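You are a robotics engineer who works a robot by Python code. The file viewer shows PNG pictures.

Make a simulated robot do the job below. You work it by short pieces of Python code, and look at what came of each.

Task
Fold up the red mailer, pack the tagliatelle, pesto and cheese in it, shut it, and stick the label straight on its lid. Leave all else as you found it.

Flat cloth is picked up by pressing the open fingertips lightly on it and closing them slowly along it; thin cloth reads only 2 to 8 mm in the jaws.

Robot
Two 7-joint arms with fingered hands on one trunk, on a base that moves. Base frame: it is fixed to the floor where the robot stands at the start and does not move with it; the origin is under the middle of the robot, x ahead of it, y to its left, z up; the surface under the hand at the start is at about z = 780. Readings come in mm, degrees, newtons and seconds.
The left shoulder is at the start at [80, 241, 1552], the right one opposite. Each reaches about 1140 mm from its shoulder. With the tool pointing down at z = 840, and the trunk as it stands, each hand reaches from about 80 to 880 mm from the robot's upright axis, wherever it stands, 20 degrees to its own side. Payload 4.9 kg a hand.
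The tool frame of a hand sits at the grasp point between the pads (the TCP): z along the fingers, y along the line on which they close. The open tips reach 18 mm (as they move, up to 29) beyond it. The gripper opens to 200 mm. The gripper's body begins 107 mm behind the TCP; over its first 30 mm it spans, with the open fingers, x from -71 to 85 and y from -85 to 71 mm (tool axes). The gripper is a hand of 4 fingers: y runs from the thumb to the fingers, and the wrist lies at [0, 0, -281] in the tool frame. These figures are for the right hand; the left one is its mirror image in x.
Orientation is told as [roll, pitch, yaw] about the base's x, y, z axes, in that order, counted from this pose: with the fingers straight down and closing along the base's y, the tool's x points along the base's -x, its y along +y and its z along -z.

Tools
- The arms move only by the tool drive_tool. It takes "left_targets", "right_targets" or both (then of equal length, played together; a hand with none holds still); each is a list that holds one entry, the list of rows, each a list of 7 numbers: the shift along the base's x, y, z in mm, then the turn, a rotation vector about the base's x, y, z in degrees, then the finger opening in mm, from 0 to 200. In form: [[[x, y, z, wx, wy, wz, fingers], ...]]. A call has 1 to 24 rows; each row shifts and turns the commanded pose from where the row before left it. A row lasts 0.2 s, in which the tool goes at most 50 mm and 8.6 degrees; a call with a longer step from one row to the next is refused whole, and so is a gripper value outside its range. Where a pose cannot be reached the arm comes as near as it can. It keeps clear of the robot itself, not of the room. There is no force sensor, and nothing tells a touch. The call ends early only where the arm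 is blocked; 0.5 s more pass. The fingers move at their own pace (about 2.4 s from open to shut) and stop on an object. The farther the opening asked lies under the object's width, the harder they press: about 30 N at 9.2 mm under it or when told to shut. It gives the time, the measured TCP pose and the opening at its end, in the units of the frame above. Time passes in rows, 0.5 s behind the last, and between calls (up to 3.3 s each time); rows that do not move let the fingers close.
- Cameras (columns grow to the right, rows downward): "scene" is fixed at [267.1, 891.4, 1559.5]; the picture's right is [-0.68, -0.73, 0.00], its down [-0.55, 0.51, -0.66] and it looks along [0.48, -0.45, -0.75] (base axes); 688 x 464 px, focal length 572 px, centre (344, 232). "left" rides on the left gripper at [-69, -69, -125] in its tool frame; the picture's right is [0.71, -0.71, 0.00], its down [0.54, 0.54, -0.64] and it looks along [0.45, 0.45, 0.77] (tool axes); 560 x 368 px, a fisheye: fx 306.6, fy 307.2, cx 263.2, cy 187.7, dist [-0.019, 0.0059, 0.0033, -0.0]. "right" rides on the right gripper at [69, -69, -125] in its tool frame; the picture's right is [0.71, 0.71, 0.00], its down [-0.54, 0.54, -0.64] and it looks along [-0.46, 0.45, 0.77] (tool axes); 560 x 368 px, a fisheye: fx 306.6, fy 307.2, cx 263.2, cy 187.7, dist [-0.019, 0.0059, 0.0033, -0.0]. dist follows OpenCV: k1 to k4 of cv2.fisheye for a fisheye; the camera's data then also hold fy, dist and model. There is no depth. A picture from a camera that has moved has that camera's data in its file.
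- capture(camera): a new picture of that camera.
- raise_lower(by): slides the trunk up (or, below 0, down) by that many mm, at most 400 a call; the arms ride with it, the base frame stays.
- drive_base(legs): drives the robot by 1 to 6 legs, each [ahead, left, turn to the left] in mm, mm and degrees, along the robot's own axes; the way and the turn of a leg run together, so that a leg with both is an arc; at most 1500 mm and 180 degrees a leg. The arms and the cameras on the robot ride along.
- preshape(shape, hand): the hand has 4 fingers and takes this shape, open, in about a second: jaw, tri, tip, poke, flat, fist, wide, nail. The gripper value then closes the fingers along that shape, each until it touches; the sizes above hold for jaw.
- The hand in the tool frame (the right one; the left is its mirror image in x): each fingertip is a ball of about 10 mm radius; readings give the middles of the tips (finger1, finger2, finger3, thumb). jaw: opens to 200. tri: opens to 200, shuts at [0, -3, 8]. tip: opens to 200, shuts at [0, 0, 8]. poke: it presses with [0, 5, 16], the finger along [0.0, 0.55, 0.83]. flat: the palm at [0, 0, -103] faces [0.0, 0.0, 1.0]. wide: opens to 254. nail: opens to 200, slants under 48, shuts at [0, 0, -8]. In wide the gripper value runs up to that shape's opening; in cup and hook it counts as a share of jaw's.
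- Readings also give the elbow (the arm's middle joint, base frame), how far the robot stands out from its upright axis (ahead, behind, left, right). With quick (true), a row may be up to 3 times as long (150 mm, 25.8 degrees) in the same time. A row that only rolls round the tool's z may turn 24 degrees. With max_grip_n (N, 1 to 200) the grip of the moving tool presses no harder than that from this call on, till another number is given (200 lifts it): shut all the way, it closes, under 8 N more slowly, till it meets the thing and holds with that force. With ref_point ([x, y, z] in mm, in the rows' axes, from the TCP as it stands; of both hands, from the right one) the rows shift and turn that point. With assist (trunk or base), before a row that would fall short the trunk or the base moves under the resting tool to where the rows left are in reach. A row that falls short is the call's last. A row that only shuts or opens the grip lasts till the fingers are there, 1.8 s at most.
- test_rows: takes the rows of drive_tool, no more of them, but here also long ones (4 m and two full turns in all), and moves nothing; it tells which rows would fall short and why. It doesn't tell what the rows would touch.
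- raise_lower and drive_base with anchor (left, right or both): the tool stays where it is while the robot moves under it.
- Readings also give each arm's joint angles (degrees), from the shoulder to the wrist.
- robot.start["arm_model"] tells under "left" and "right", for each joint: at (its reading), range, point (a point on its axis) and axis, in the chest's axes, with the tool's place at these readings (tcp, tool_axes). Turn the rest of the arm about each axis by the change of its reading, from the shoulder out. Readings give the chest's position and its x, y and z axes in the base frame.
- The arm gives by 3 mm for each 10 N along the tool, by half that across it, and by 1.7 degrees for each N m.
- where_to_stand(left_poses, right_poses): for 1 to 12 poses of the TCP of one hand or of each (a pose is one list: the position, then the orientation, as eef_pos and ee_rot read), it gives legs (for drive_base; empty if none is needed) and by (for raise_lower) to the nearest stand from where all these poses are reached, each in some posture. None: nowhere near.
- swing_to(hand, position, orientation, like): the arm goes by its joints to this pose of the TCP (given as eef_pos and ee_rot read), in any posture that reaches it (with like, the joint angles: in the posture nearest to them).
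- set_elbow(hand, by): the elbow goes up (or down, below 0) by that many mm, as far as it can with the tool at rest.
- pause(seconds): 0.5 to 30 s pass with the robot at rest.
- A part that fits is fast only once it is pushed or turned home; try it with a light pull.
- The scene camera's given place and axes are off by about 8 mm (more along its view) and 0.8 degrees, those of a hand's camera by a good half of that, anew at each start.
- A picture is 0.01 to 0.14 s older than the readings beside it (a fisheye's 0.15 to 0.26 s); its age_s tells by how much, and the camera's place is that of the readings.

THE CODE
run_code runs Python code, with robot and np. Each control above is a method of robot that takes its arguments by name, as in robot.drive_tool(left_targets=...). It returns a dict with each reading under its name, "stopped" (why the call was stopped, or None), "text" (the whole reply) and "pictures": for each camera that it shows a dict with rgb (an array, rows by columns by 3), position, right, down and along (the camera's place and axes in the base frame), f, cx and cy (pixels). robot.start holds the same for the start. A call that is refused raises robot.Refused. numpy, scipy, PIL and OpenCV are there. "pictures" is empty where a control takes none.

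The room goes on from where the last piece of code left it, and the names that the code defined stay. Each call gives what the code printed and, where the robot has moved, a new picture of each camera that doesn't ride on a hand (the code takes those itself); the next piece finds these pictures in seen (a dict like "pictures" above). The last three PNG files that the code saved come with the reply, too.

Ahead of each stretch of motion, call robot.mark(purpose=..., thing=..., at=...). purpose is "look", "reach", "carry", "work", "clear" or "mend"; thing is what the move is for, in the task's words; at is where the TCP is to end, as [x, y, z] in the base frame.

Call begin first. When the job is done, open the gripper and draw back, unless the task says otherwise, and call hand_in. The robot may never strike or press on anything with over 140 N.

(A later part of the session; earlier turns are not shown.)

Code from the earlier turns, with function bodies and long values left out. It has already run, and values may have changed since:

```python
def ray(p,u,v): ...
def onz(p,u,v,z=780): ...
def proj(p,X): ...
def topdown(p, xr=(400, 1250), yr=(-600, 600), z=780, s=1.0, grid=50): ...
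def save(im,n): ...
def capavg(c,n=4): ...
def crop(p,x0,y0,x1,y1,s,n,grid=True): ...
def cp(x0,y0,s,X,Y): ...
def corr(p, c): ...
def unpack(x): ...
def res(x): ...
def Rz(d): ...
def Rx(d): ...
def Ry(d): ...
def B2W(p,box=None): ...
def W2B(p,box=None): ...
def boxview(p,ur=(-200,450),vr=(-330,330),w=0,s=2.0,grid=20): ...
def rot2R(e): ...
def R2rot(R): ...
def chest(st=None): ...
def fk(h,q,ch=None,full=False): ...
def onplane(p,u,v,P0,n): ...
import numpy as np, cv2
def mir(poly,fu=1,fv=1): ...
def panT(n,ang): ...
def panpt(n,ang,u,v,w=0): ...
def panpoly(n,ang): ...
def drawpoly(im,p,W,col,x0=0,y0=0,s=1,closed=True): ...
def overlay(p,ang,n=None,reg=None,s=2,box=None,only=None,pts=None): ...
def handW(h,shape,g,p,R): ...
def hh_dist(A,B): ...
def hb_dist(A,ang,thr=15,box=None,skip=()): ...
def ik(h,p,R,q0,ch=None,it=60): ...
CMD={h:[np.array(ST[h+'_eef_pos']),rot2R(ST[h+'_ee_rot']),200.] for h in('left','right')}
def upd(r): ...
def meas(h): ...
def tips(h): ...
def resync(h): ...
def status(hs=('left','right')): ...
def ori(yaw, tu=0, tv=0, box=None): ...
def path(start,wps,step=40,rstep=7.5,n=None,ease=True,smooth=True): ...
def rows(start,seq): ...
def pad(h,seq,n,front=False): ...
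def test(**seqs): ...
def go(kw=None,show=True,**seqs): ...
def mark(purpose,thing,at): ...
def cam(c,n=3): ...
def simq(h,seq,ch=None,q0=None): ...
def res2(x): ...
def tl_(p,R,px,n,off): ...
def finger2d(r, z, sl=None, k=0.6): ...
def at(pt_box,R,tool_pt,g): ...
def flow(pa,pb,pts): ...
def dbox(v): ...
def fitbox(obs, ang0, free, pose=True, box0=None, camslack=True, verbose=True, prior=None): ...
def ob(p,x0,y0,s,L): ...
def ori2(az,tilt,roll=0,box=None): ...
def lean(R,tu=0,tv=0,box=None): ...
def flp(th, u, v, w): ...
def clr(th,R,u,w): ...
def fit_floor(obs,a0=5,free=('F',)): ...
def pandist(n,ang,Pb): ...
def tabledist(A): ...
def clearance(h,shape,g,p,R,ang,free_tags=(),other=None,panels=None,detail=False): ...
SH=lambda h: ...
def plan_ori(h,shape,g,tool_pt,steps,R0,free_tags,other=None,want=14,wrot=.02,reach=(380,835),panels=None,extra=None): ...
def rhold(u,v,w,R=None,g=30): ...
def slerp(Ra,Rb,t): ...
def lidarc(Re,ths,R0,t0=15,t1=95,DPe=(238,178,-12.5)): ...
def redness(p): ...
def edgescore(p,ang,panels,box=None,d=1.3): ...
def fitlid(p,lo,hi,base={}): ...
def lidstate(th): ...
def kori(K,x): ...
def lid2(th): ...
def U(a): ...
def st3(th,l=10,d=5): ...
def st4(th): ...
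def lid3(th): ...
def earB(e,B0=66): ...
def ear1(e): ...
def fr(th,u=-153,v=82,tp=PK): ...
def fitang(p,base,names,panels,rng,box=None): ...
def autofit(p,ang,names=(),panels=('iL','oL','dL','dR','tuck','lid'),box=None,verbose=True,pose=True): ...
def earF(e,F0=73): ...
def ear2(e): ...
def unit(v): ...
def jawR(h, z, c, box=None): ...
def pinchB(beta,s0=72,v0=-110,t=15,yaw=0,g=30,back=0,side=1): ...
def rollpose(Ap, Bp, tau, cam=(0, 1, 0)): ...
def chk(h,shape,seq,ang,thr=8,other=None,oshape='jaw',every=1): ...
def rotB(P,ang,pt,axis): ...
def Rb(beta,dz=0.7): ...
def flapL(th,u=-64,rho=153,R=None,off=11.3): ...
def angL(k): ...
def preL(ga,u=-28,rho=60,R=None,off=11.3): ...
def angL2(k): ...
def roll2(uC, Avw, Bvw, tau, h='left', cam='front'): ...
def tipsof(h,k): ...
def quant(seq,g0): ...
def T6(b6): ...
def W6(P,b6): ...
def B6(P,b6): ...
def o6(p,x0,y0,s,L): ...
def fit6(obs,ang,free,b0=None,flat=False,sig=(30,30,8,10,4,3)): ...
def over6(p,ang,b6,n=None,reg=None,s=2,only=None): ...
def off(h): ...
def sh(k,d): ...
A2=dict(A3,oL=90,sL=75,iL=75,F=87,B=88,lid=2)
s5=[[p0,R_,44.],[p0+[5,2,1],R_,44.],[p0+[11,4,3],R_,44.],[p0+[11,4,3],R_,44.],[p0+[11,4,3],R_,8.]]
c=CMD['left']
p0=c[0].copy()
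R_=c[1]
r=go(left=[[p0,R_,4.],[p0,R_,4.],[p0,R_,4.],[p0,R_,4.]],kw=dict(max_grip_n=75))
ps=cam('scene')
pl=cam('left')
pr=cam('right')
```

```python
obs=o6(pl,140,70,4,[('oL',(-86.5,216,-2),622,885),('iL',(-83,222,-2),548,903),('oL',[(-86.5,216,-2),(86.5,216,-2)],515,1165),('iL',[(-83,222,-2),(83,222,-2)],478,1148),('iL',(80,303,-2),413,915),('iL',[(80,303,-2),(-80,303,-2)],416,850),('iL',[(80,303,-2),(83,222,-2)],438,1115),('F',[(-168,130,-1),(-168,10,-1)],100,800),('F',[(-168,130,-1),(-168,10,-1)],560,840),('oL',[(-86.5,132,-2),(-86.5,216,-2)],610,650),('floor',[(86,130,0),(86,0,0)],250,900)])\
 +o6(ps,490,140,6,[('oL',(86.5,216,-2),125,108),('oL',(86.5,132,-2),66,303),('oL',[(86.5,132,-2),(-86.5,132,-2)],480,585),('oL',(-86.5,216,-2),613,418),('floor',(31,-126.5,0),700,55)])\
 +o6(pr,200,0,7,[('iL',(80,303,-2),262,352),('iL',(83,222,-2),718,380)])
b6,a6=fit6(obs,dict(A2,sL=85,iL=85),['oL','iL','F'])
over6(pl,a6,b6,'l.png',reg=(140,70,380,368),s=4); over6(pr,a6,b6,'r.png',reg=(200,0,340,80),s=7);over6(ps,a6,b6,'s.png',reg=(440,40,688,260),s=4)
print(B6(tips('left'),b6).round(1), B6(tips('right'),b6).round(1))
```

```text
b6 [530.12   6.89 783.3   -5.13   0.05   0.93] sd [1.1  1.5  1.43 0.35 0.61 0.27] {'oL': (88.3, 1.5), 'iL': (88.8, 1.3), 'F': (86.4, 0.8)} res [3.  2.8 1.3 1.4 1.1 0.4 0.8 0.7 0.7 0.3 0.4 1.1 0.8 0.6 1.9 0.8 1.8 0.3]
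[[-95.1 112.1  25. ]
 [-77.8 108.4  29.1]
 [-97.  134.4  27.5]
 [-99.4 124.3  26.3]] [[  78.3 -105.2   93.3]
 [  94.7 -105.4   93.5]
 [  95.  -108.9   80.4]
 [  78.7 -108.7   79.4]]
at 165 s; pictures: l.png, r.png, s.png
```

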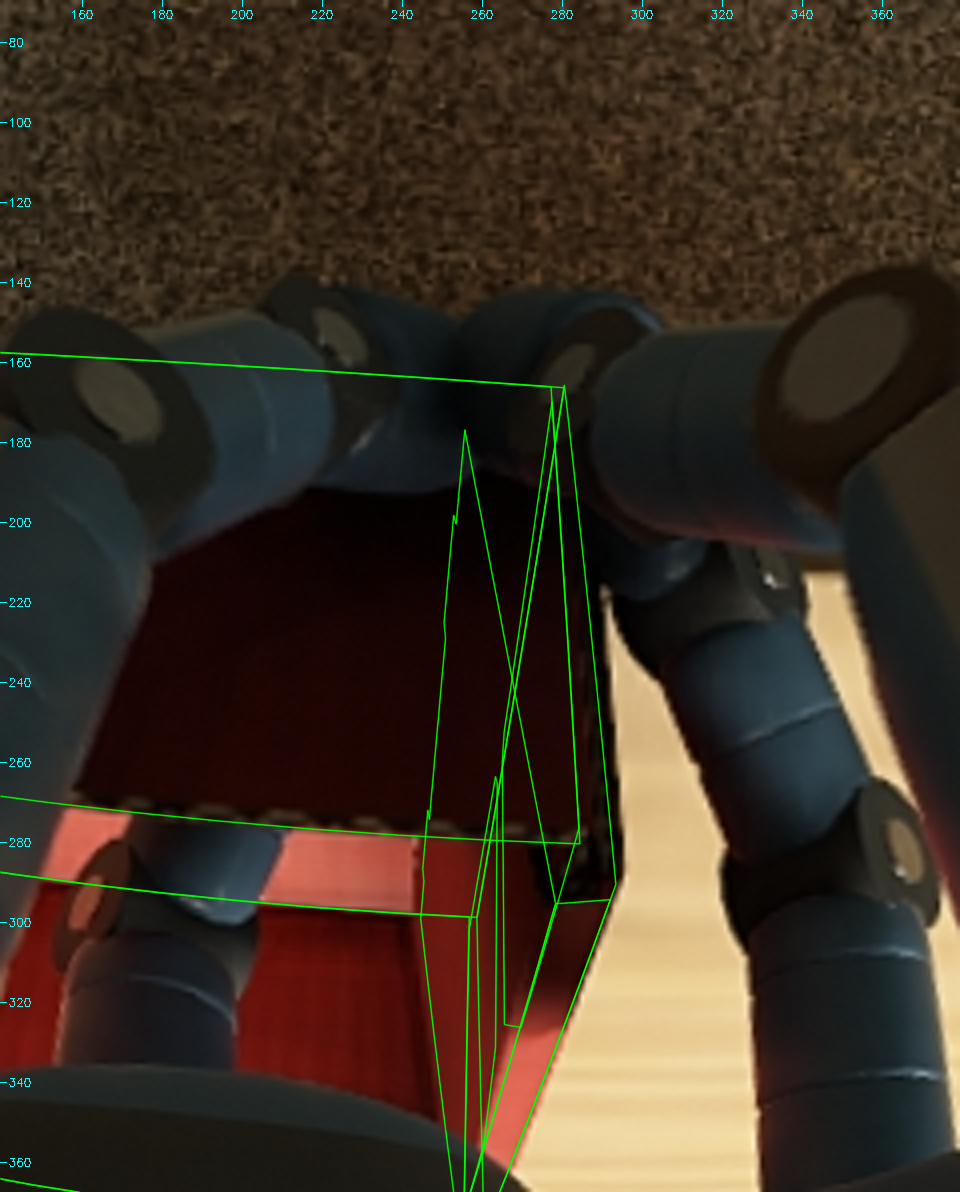

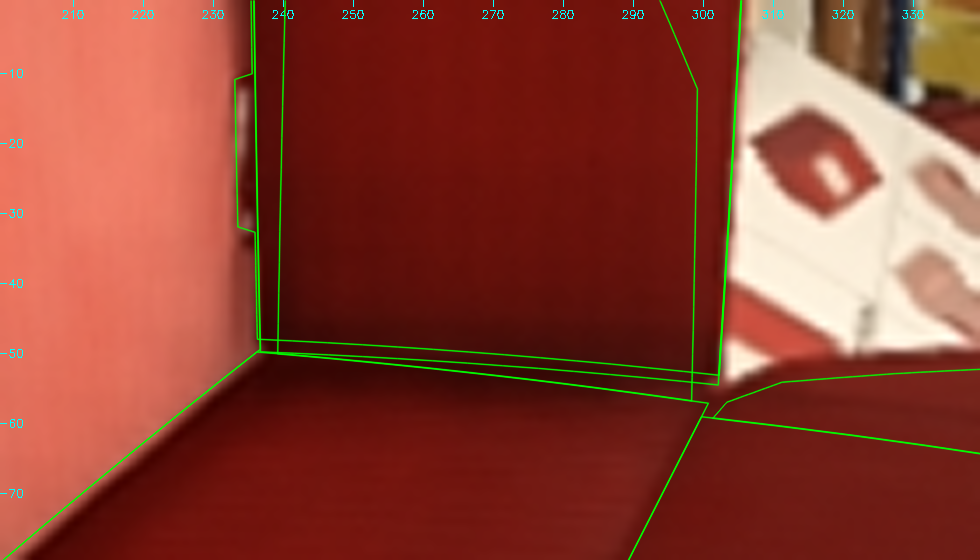

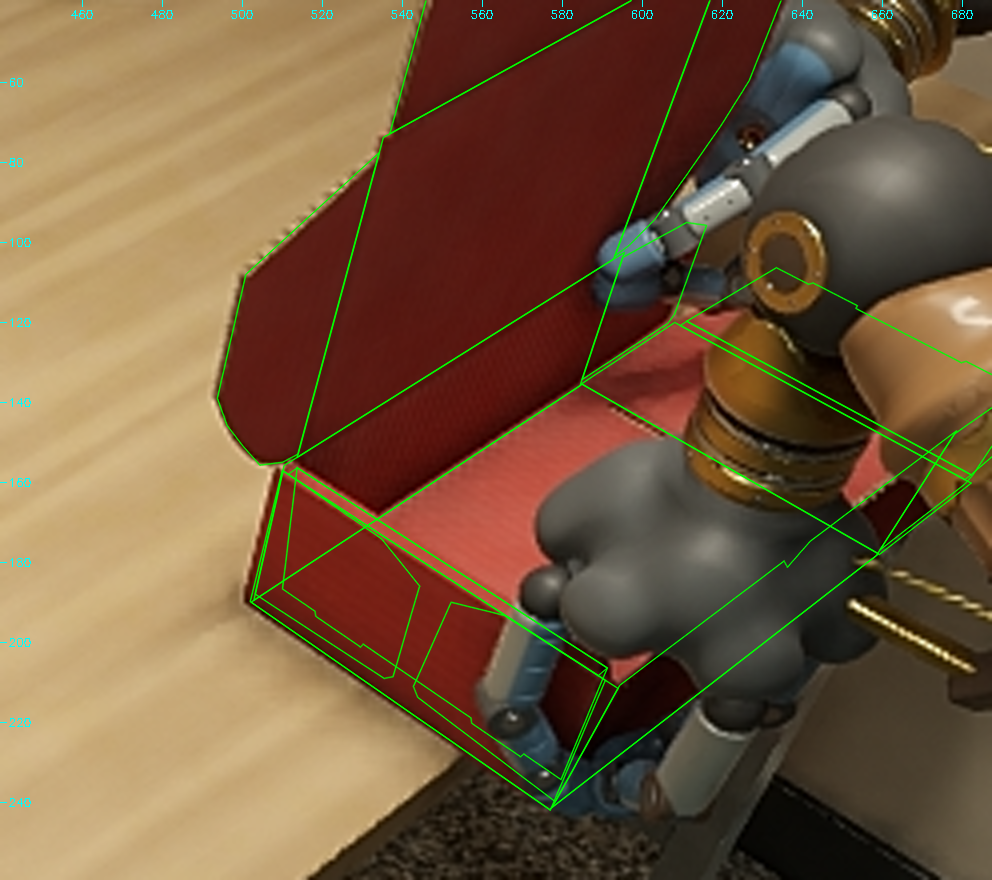

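```python
BOX=np.array([530.1,6.9,783.6,-5.1])
def pinchS(cu,cv,cw,theta,g,h='left',tau=0):
    # finger2 (inner finger) points theta from -v toward +u; centre of the tips at (cu,cv,cw)
    t=np.radians(theta); y=np.array([np.sin(t),-np.cos(t),0]); z=np.array([0,0,-1.]); R=Rz(BOX[3])@np.stack([np.cross(y,z),y,z],1)
    return [B2W((cu,cv,cw))-R@np.array([0,0,8.]),R,g]
print(W2B(CMD['left'][0]), W2B(B2W([0,0,0])+CMD['left'][1][:,1]))
dL=np.array([1.2,1.0,0])
def kA(Au,Av,w,th,r):
    t=np.radians(th); k=pinchS(Au-r*np.sin(t),Av+r*np.cos(t),w,th,112.); k[0]=k[0]-dL; return k
s6=[[CMD['left'][0],CMD['left'][1],112.],kA(-73,106,21,48,27),kA(-65,104,23,44,35),kA(-56,102,25,40,43),kA(-46,101,26,35,52),kA(-36,100,27,30,60),kA(-26,98,27,26,65),kA(-19,97,27,24,66),kA(-16,97,27,24,66)]
for k in s6: print(W2B(k[0]).round(1))
print(np.round(rows(CMD['left'],s6),1)); print(simq('left',s6)[-1].round())
mark('mend','left side wall of the mailer',s6[-1][0])
go(left=s6)
ps=cam('scene'); pl=cam('left'); pr=cam('right')
print(W2B(tips('left')).round(1))
A2=dict(A2,oL=88,sL=78,iL=80,F=86)
overlay(pl,A2,'l.png'); overlay(ps,A2,'s.png',reg=(440,40,688,260),s=4);
```

```text
[-97.41 119.06  27.76] [ 0.76 -0.64  0.01]
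[-97.4 119.1  27.8]
[-94.2 123.   29. ]
[-90.4 128.1  31. ]
[-84.7 133.8  33. ]
[-76.9 142.5  34. ]
[-67.1 150.9  35. ]
[-55.6 155.3  35. ]
[-47.  156.2  35. ]
[-44.  156.2  35. ]
[[  0.    0.    0.    0.    0.    0.  112. ]
 [  3.6   3.6   1.2   0.    1.   -1.9 112. ]
 [  4.2   4.8   2.    0.    0.   -4.  112. ]
 [  6.2   5.2   2.    0.    0.   -4.  112. ]
 [  8.6   7.9   1.    0.    0.   -5.  112. ]
 [ 10.5   7.5   1.    0.    0.   -5.  112. ]
 [ 11.9   3.4   0.    0.    0.   -4.  112. ]
 [  8.7   0.1   0.    0.    0.   -2.  112. ]
 [  3.   -0.3   0.    0.    0.    0.  112. ]]
[ -46.   -3.   35.  110.    2. -108.  -59.    0.]
["left joints allow a turn about the tool's z of: [110.0, -230.0]"]
t 168.5 stopped None base [-1.0, -3.8, -0.0] chest [3.3, 0.4, 1462.1]
left p [503.  167.2 818.3] box [-41.2 157.3  34.7] err [ 2.8  0.8 -0.3] rerr [ 0.2 -0.   0.1] g 111.7 
   q [-45.7, -3.3, 34.1, 110.6, 1.7, -107.7, -58.7] elbow [102.0, 249.0, 1013.5] 
   tips [[-65.7, 0.4, 8.1], [-0.8, 65.8, 8.2], [66.3, 0.0, 7.7], [0.2, -66.2, 7.7]]
right p [ 605.5 -112.6  871.1] box [  85.7 -112.3   87.5] err [ 1.2 -2.  -0.6] rerr [ 0.1 -0.1  0.2] g 6.4 
   q [11.7, 9.2, 5.2, 74.5, 73.9, -99.2, -53.4] elbow [191.0, -268.5, 1028.3] 
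   tips [[11.6, 0.4, 7.5], [0.0, 10.7, 5.7], [-11.2, 0.1, 7.0], [-0.2, -10.8, 6.6]]
[[-101.1  130.1   26.5]
 [ -15.1   96.9   26.3]
 [  19.3  184.4   27.1]
 [ -68.1  217.8   27.2]]
at 168 s; pictures: scene, l.png, s.png
```

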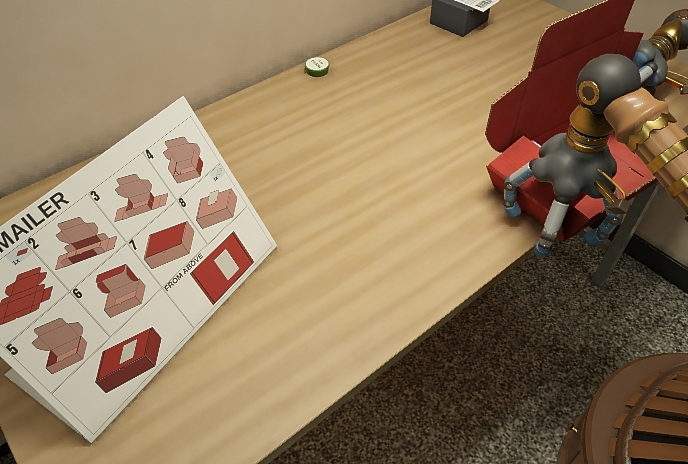

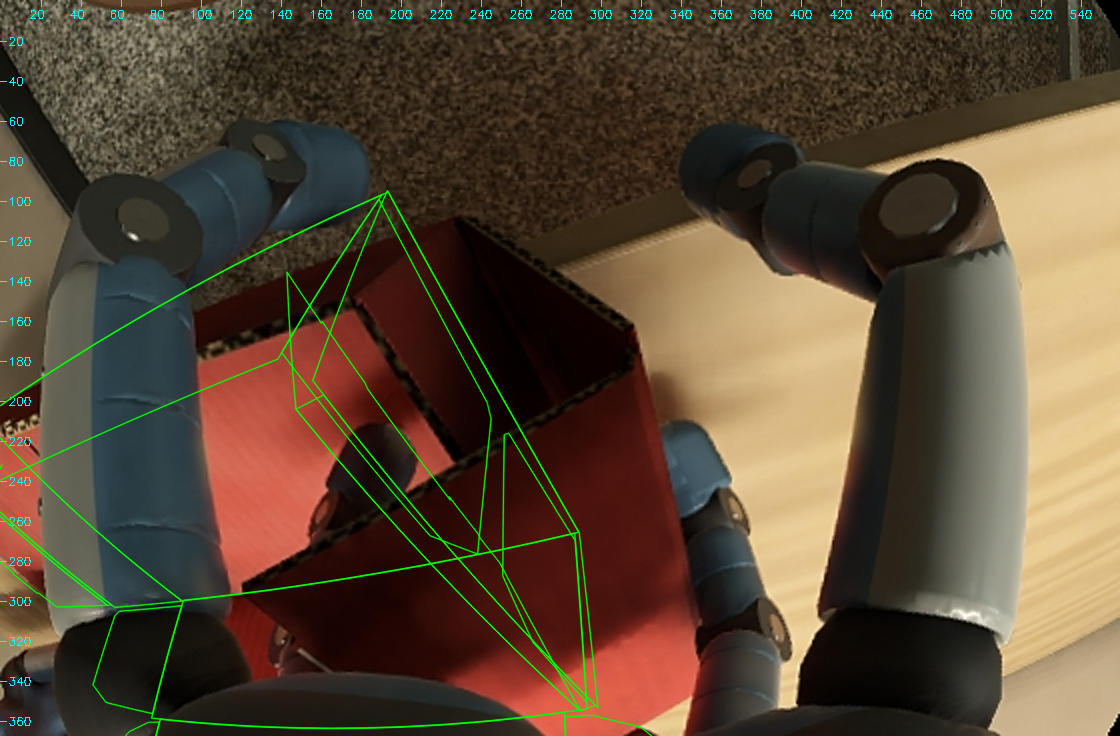

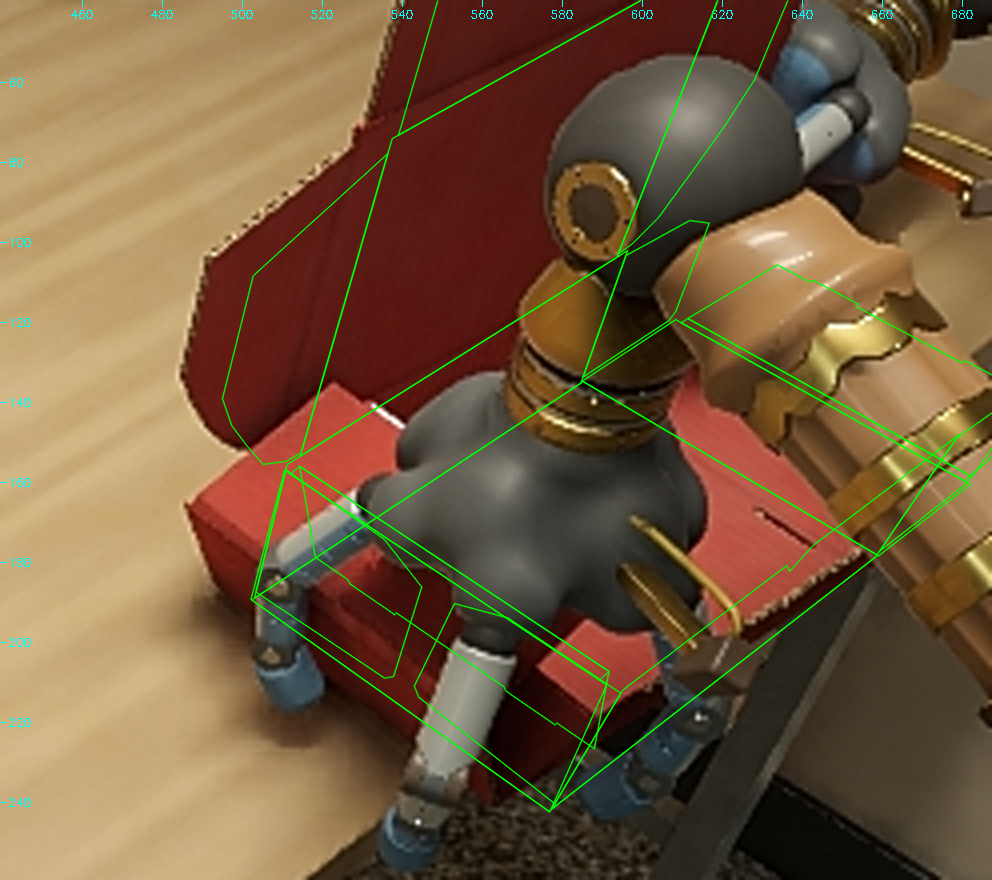

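```python
obs=o6(pl,0,0,2,[('oL',(-86.5,132,-2),463,217),('oL',(-86.5,216,-2),636,328),('iL',(-80,303,-1),243,587),('F',(-168,130,-1),353,303),('F',[(-168,130,-1),(-168,10,-1)],200,355),('eFL',[(-166,130,-1),(-162,187,-1)],452,446)])\
 +o6(ps,440,40,4,[('iL',(80,303,-2),333,383),('oL',(86.5,216,-2),185,505),('oL',(86.5,132,-2),215,585),('oL',(-86.5,132,-2),488,800),('dL',(304,195,-1),205,260),('lid',(337,121,-1),357,130),('floor',(-31,-126.5,0),757,510),('floor',(-60,-126.5,0),815,545),('F',[(-168,-10,-1),(-168,-130,-1)],830,572)])
b6,a6=fit6(obs,dict(A2,oL=65,sL=55,iL=55,F=78,eFL=80,eBL=80),['oL','iL','F','eFL','B'],flat=True)
over6(pl,a6,b6,'l.png'); over6(ps,a6,b6,'s.png',reg=(440,40,688,260),s=4); over6(pr,a6,b6,'r.png')
print(B6(tips('left'),b6).round(1), B6(tips('right'),b6).round(1)); print(panpoly('iL',a6)[[0,2]].round())
```

```text
b6 [539.2   15.91 783.6   -8.67   0.     0.  ] sd [0.83 0.59 9.6  0.29 4.8  3.6 ] {'oL': (61.1, 0.5), 'iL': (42.8, 0.5), 'F': (72.9, 0.4), 'eFL': (81.0, 1.2), 'B': (88.6, 0.5)} res [0.8 4.  1.1 1.  0.3 0.  0.8 0.6 0.6 2.6 1.5 0.9 0.2 2.1 0.5]
[[-116.6  113.3   26.5]
 [ -28.7   85.5   26.3]
 [   0.1  174.9   27.1]
 [ -89.1  202.9   27.2]] [[  76.6 -108.2   94. ]
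 [  92.2 -109.3   93.4]
 [  92.5 -111.7   78.1]
 [  77.1 -112.9   78.5]]
[[-83. 170.  79.]
 [ 80.  94. 108.]]
at 168 s; pictures: l.png, s.png, r.png
```

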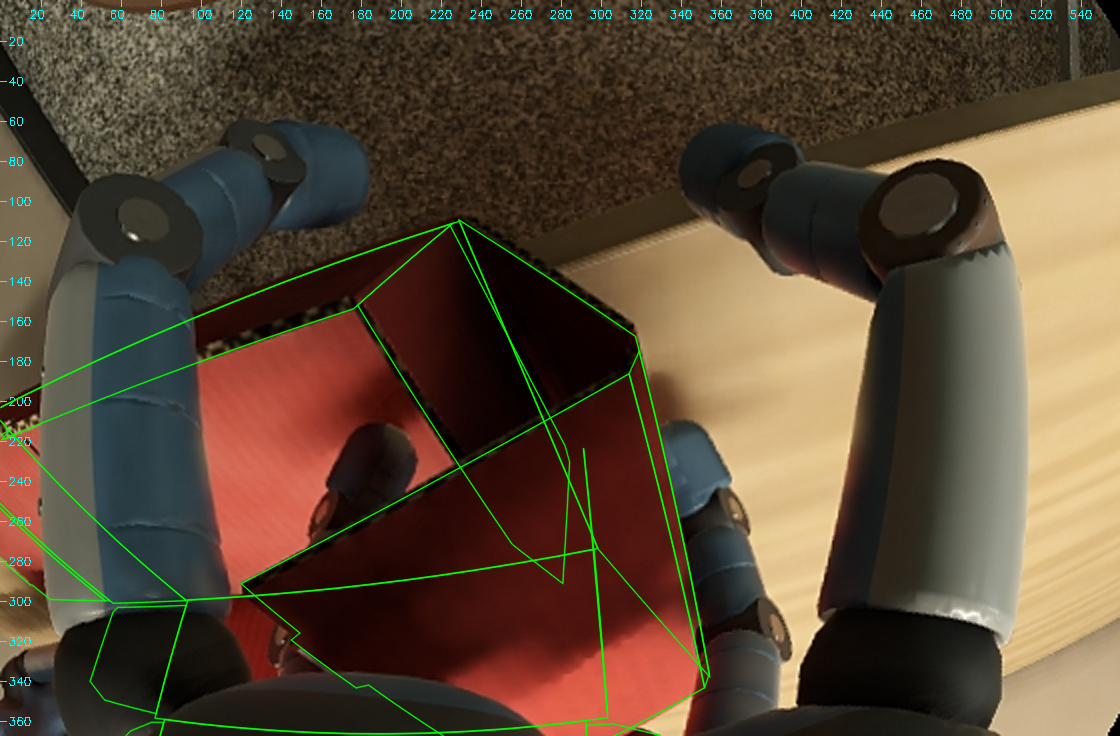

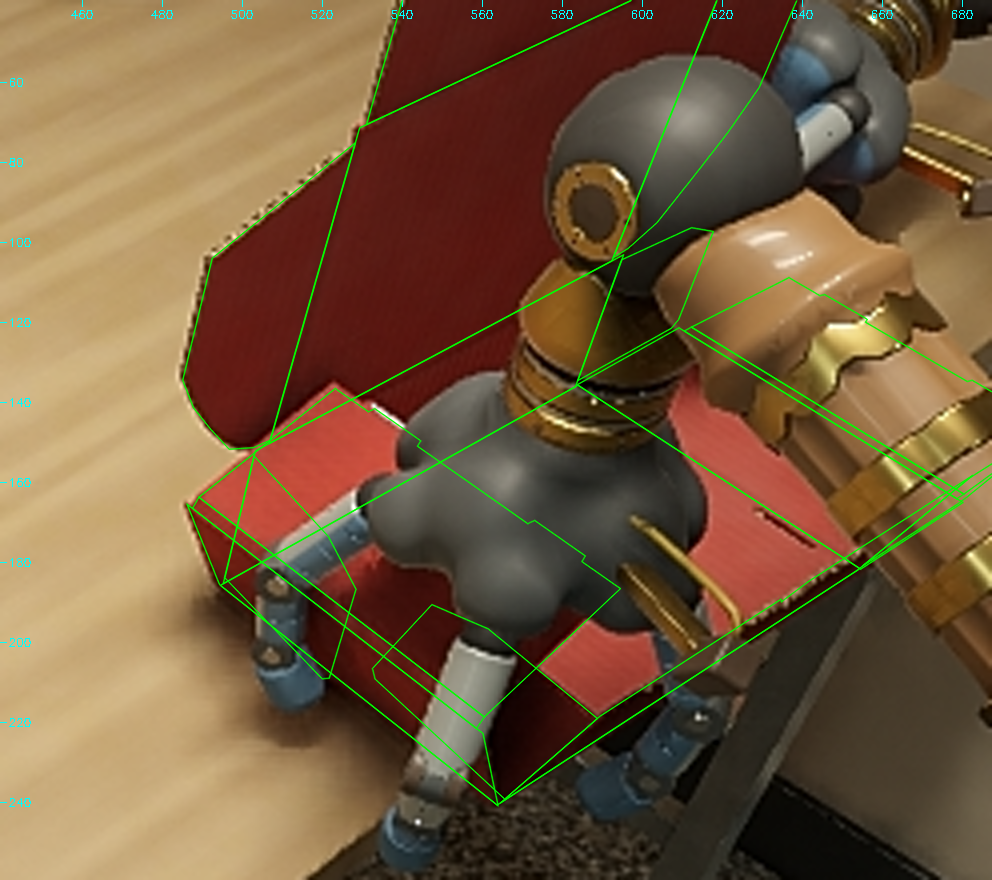

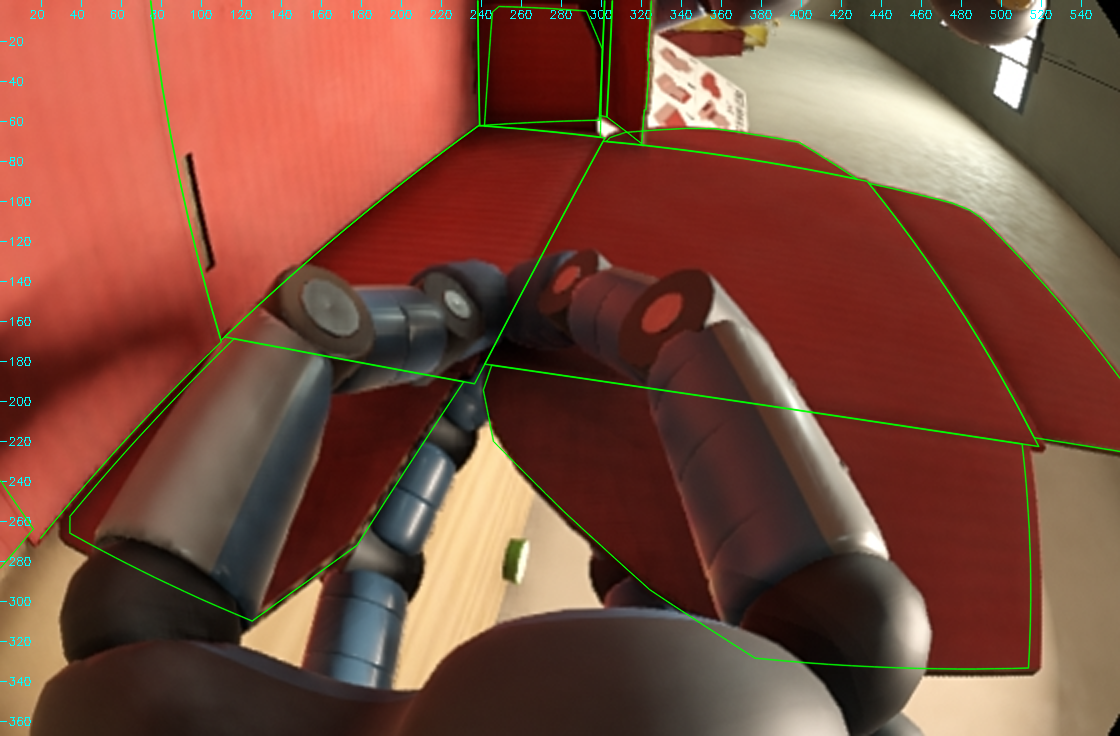

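```python
BOX=np.array([539.2,15.9,783.6,-8.67]); A4=dict(a6)
def swiv(box,deg,piv=(86,-112)):
    c=B2W((piv[0],piv[1],0),box); o=np.array(box,float); o[:3]=c+Rz(deg)@(o[:3]-c); o[3]+=deg; return o
dL=np.array([2.,0.8,0.3]); B0=BOX.copy()
Q=[pinchS(-60,134,42,38,124.),pinchS(-66,135,85,44,124.),pinchS(-68,137,124,45,124.),roll2(-128,(118,128),(190,74),24),roll2(-123,(112,116),(168,55),32)]
BOX=swiv(B0,1.2); Q+=[roll2(-110,(98,106),(150,55),34)]
BOX=swiv(B0,2.0); Q+=[roll2(-102,(90,97),(144,56),33)]
BOX=B0.copy(); Q=[sh(k,dL) for k in Q]
sL=quant(path(CMD['left'],Q,step=25,rstep=7),112.); print(len(sL))
for k in sL: print(round(k[2]),tipsof('left',k).round().tolist(),hb_dist(handW('left','jaw',k[2],k[0],k[1]),A4,3))
print(simq('left',sL)[::3].round()); test(left=sL);
```

```text
17
116 [[-119.0, 103.0, 30.0], [-26.0, 80.0, 30.0], [-3.0, 173.0, 30.0], [-96.0, 197.0, 30.0]] {'oL': (-3.2, 21), 'sL': (-3.4, 21), 'iL': (1.3, 21)}
124 [[-119.0, 89.0, 41.0], [-18.0, 76.0, 41.0], [-5.0, 177.0, 41.0], [-106.0, 190.0, 41.0]] {'oL': (0.8, 21), 'sL': (0.5, 21)}
124 [[-119.0, 86.0, 63.0], [-18.0, 79.0, 63.0], [-11.0, 181.0, 63.0], [-113.0, 187.0, 63.0]] {'F': (1.0, 7), 'oL': (-1.1, 22), 'sL': (-0.9, 22)}
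124 [[-120.0, 84.0, 89.0], [-18.0, 82.0, 89.0], [-16.0, 184.0, 89.0], [-118.0, 186.0, 89.0]] {}
124 [[-121.0, 85.0, 119.0], [-19.0, 84.0, 119.0], [-18.0, 186.0, 119.0], [-120.0, 186.0, 119.0]] {}
124 [[-122.0, 86.0, 124.0], [-20.0, 85.0, 128.0], [-19.0, 187.0, 122.0], [-120.0, 188.0, 119.0]] {}
124 [[-124.0, 90.0, 123.0], [-23.0, 88.0, 133.0], [-19.0, 188.0, 117.0], [-120.0, 191.0, 107.0]] {}
119 [[-125.0, 97.0, 119.0], [-27.0, 93.0, 135.0], [-20.0, 189.0, 110.0], [-118.0, 192.0, 95.0]] {}
119 [[-127.0, 102.0, 114.0], [-31.0, 98.0, 135.0], [-20.0, 191.0, 102.0], [-116.0, 194.0, 80.0]] {}
116 [[-128.0, 108.0, 106.0], [-36.0, 105.0, 133.0], [-21.0, 191.0, 93.0], [-113.0, 194.0, 66.0]] {}
116 [[-130.0, 113.0, 99.0], [-40.0, 111.0, 132.0], [-20.0, 192.0, 84.0], [-111.0, 194.0, 51.0]] {}
112 [[-130.0, 117.0, 91.0], [-44.0, 116.0, 128.0], [-21.0, 189.0, 75.0], [-107.0, 190.0, 38.0]] {}
112 [[-129.0, 117.0, 81.0], [-46.0, 117.0, 124.0], [-17.0, 184.0, 66.0], [-100.0, 184.0, 24.0]] {'oL': (1.1, 27), 'sL': (1.8, 27)}
112 [[-127.0, 113.0, 70.0], [-46.0, 113.0, 118.0], [-10.0, 173.0, 57.0], [-90.0, 173.0, 9.0]] {'oL': (-3.9, 27)}
98 [[-118.0, 96.0, 62.0], [-49.0, 97.0, 108.0], [-14.0, 151.0, 54.0], [-84.0, 150.0, 8.0]] {'F': (0.3, 7), 'eFL': (-2.4, 27), 'oL': (-10.9, 22), 'sL': (-2.7, 21), 'iL': (-10.9, 17)}
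87 [[-112.0, 84.0, 58.0], [-49.0, 86.0, 99.0], [-22.0, 140.0, 55.0], [-85.0, 138.0, 14.0]] {'F': (-4.6, 7), 'eFL': (-7.8, 27), 'oL': (-10.5, 21), 'sL': (-10.5, 21), 'iL': (-6.7, 12)}
83 [[-111.0, 82.0, 57.0], [-50.0, 84.0, 97.0], [-25.0, 140.0, 56.0], [-86.0, 137.0, 16.0]] {'F': (-5.1, 7), 'eFL': (-7.7, 27), 'oL': (-8.7, 21), 'sL': (-10.3, 21), 'iL': (-6.6, 21)}
[[ -46.   -3.   34.  110.    2. -108.  -55.    0.]
 [ -80.   -4.   66.  118.    4. -115.  -39.    4.]
 [ -93.  -21.   75.  123.   30. -108.  -24.    0.]
 [ -71.  -28.   62.  121.   49.  -86.  -37.    0.]
 [ -63.  -30.   58.  109.   72.  -72.  -62.    0.]
 [ -58.  -30.   49.  109.   71.  -62.  -67.    0.]]
every row is in reach
left fingertips at the last pose, as now bent (base frame): [[431.0, 108.0, 841.0], [509.0, 99.0, 892.0], [550.0, 164.0, 839.0], [473.0, 173.0, 788.0]]
at 168 s; pictures: scene
```

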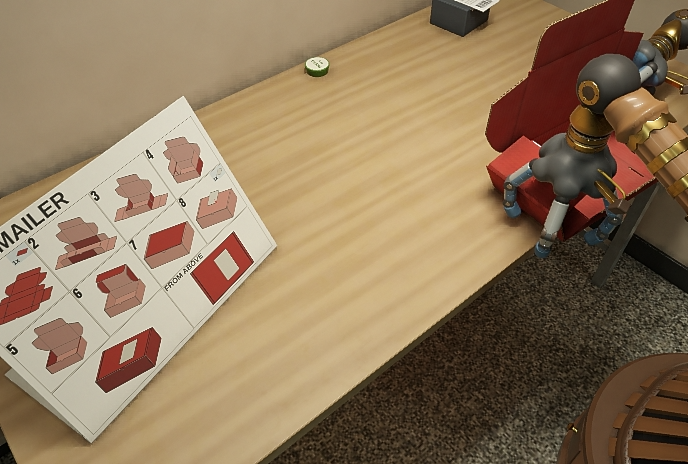

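```python
Q[0]=sh(pinchS(-60,138,40,38,130.),dL); Q[1]=sh(pinchS(-68,138,85,44,130.),dL); Q[2]=sh(roll2(-125,(85,128),(190,112),6),dL)
s1=path(CMD['left'],Q[:5],step=25,rstep=7,ease=False); s2=path(Q[4],Q[5:],step=7,rstep=3)
sL=quant(s1+s2,112.); sL[0][2]=128.; print(len(sL),[round(k[2]) for k in sL],simq('left',sL)[:,5].min())
mark('mend','left side wall of the mailer',sL[-1][0])
go(left=sL,kw=dict(max_grip_n=40))
ps=cam('scene'); pl=cam('left'); pr=cam('right')
print(W2B(tips('left')).round(1))
BOX=swiv(B0,2.0); A2=dict(A4,oL=88,sL=45,iL=45,F=86,eFL=88,eBL=88)
overlay(pl,A2,'l.png'); overlay(ps,A2,'s.png',reg=(440,40,688,260),s=4);overlay(pr,A2,'r.png');
```

```text
20 [128, 130, 130, 130, 130, 130, 124, 121, 117, 114, 114, 110, 110, 106, 101, 96, 92, 88, 85, 85] -115.0
["left joints allow a turn about the tool's z of: [140.0, -250.0]"]
t 173.6 stopped None base [-1.0, -3.8, -0.0] chest [3.1, 0.9, 1460.7]
left p [491.1 151.1 854. ] box [-67.9 126.4  70.4] err [4.9 9.8 9.1] rerr [-0.8 -2.5  0.4] g 84.7 
   q [-43.5, -26.3, 42.0, 112.3, 65.5, -66.6, -69.7] elbow [-25.2, 378.6, 1050.5] 
   tips [[-40.3, -1.1, 3.7], [1.3, 33.1, 0.8], [33.1, 21.1, -2.8], [0.2, -55.8, 7.9]]
right p [ 609.5 -118.6  871.9] box [  89.8 -122.4   88.3] err [ 5.2 -8.   0.2] rerr [-0.1 -0.5 -0.3] g 6.5 
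   q [12.1, 9.6, 5.5, 74.2, 73.6, -99.4, -53.6] elbow [191.8, -270.5, 1027.2] 
   tips [[10.2, -0.1, 5.7], [-1.1, 10.6, 5.8], [-11.5, 1.5, 7.6], [0.4, -10.1, 7.8]]
[[-100.   102.    66.5]
 [ -55.9  109.9   96.5]
 [ -35.   136.1   89.7]
 [ -82.   149.5   21. ]]
at 174 s; pictures: scene, l.png, s.png, r.png
```

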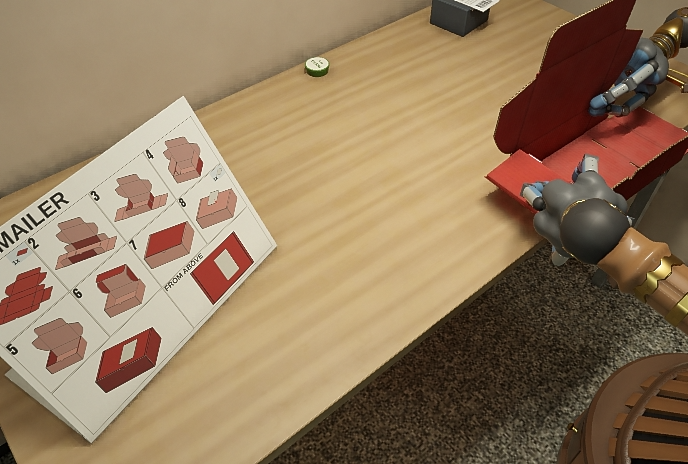

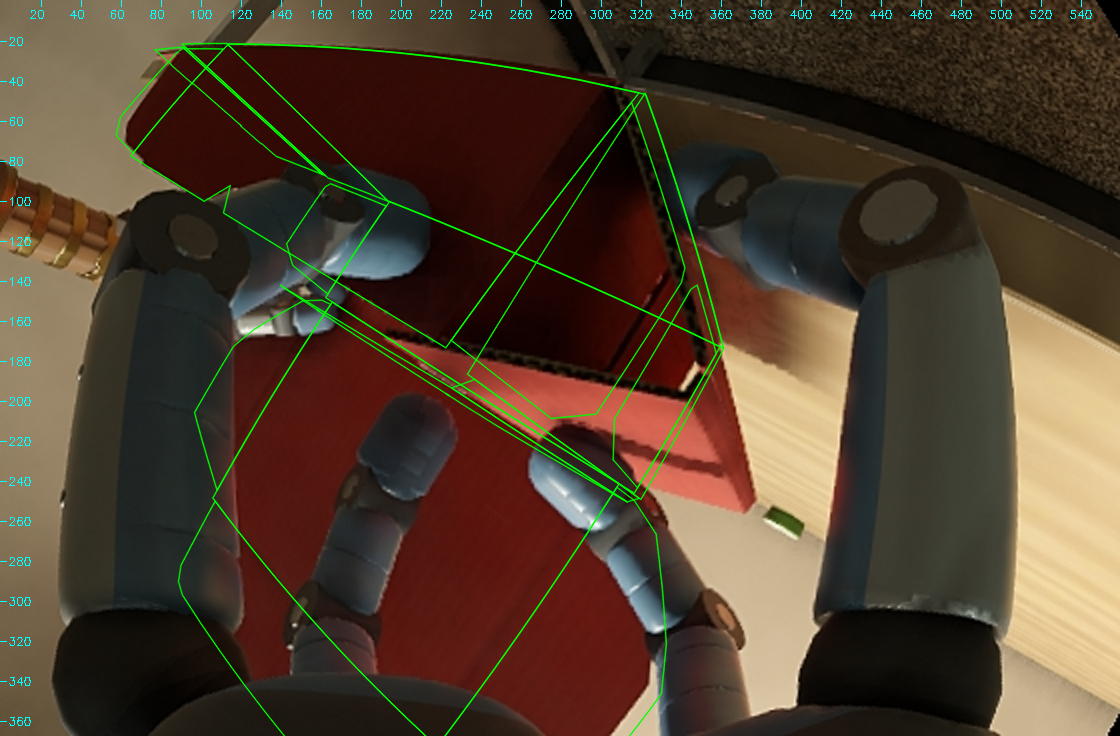

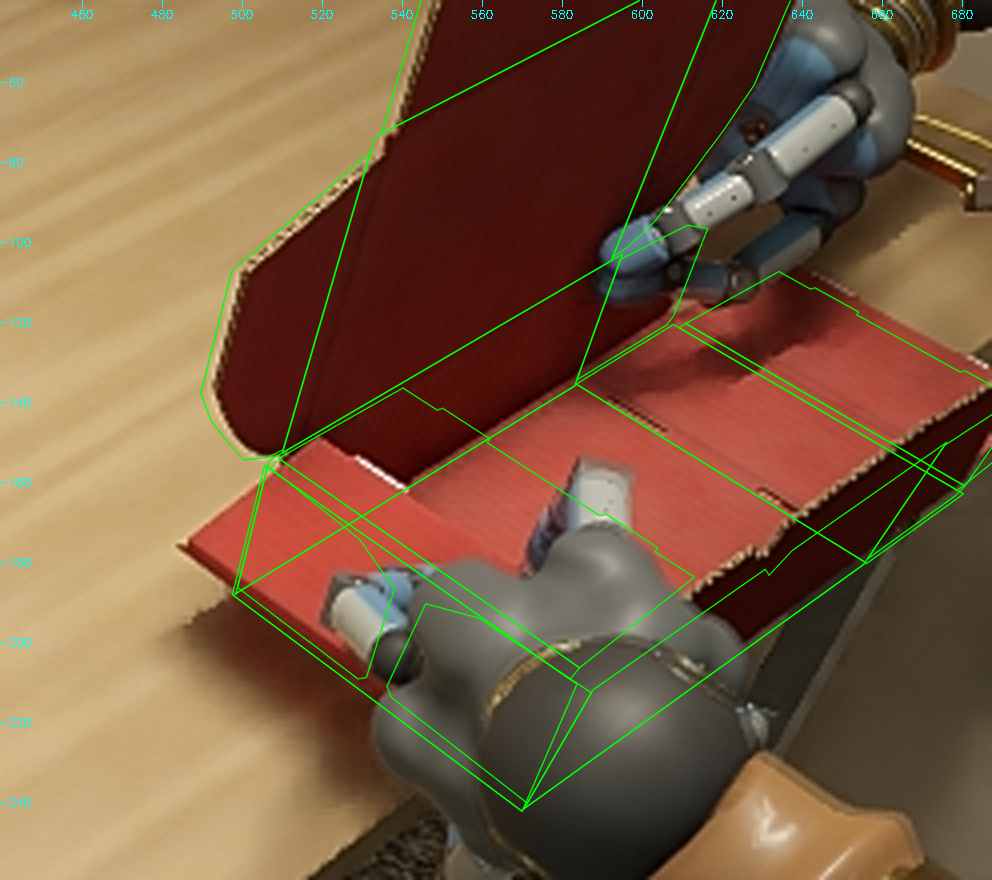

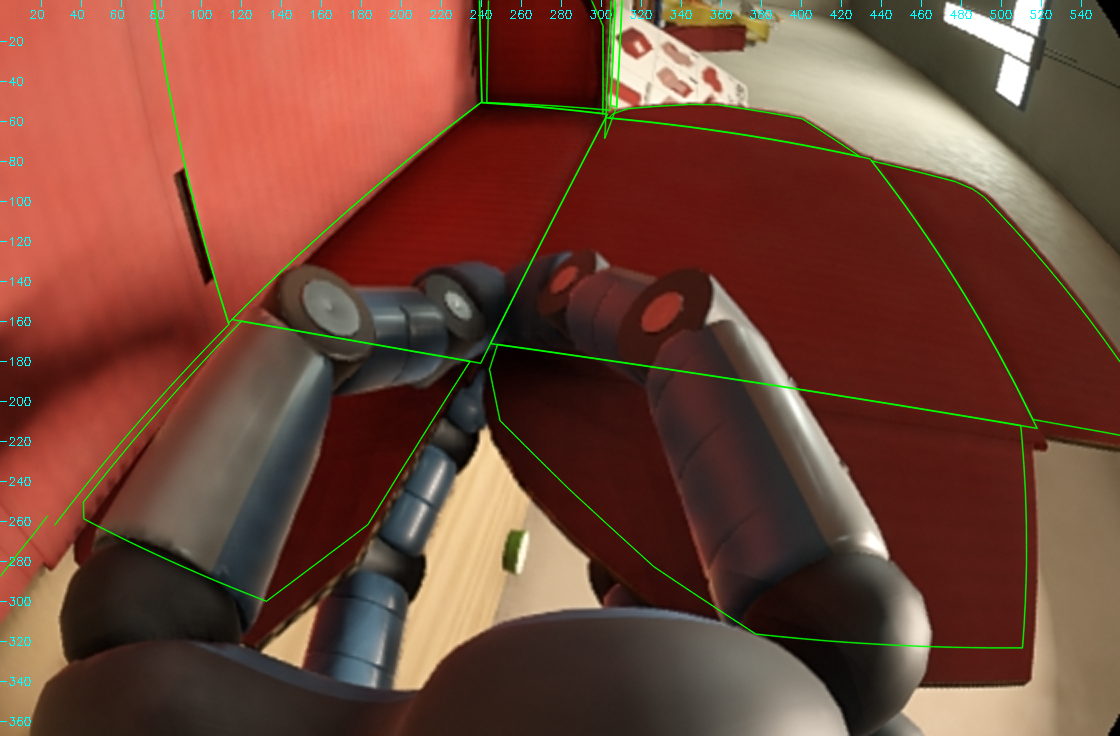

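```python
p0,R_,g=CMD['left']
Qb=roll2(-137,(168,132),(226,72),28)
s1=path(CMD['left'],[[p0+dbox((-6,16,22)),R_,100.],Qb],step=22,rstep=6)
for k in s1: k[2]=104.
for k in s1: print(tipsof('left',k).round().tolist())
mark('mend','left side wall of the mailer',Qb[0])
go(left=s1)
ps=cam('scene'); pl=cam('left'); pr=cam('right')
print(W2B(tips('left')).round(1))
A2=dict(A4,oL=46,sL=50,iL=48,F=73)
overlay(pl,A2,'l.png'); overlay(ps,A2,'s.png',reg=(440,40,688,260),s=4);overlay(pr,A2,'r.png');
```

```text
[[-115.0, 88.0, 67.0], [-41.0, 88.0, 115.0], [-9.0, 153.0, 66.0], [-83.0, 153.0, 18.0]]
[[-119.0, 100.0, 79.0], [-46.0, 100.0, 127.0], [-13.0, 165.0, 78.0], [-87.0, 165.0, 30.0]]
[[-124.0, 117.0, 83.0], [-49.0, 117.0, 129.0], [-17.0, 179.0, 76.0], [-92.0, 179.0, 31.0]]
[[-129.0, 136.0, 86.0], [-53.0, 136.0, 130.0], [-21.0, 196.0, 75.0], [-97.0, 196.0, 31.0]]
[[-134.0, 159.0, 89.0], [-57.0, 159.0, 131.0], [-26.0, 217.0, 73.0], [-103.0, 216.0, 31.0]]
[[-136.0, 169.0, 90.0], [-59.0, 169.0, 131.0], [-27.0, 225.0, 72.0], [-105.0, 225.0, 31.0]]
["left joints allow a turn about the tool's z of: [100.0, -250.0]"]
t 175.9 stopped None base [-1.0, -3.8, -0.0] chest [2.9, 0.8, 1461.2]
left p [477.7 226.3 869. ] box [-81.6 204.8  85.4] err [ 2.7  1.4 -0.2] rerr [-0.1 -0.3  0.4] g 102.2 
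   q [-47.6, -22.4, 59.0, 106.3, 73.8, -85.9, -72.6] elbow [5.9, 378.5, 1041.3] 
   tips [[-60.9, 0.2, 8.5], [-0.6, 60.4, 7.8], [61.1, 0.1, 9.3], [-0.1, -60.3, 8.3]]
right p [ 606.3 -111.6  871.1] box [  85.4 -115.9   87.5] err [ 2.  -1.  -0.6] rerr [-0.  -0.1  0.3] g 6.5 
   q [11.6, 9.2, 5.1, 74.4, 73.9, -99.2, -53.4] elbow [189.9, -265.1, 1026.9] 
   tips [[10.1, -1.0, 7.5], [-1.1, 10.6, 5.8], [-11.5, 1.5, 7.6], [0.4, -10.1, 7.8]]
[[-132.1  169.9   89.2]
 [ -57.3  171.   129.9]
 [ -25.2  226.    71.7]
 [-101.4  225.9   31.9]]
at 176 s; pictures: scene, l.png, s.png, r.png
```

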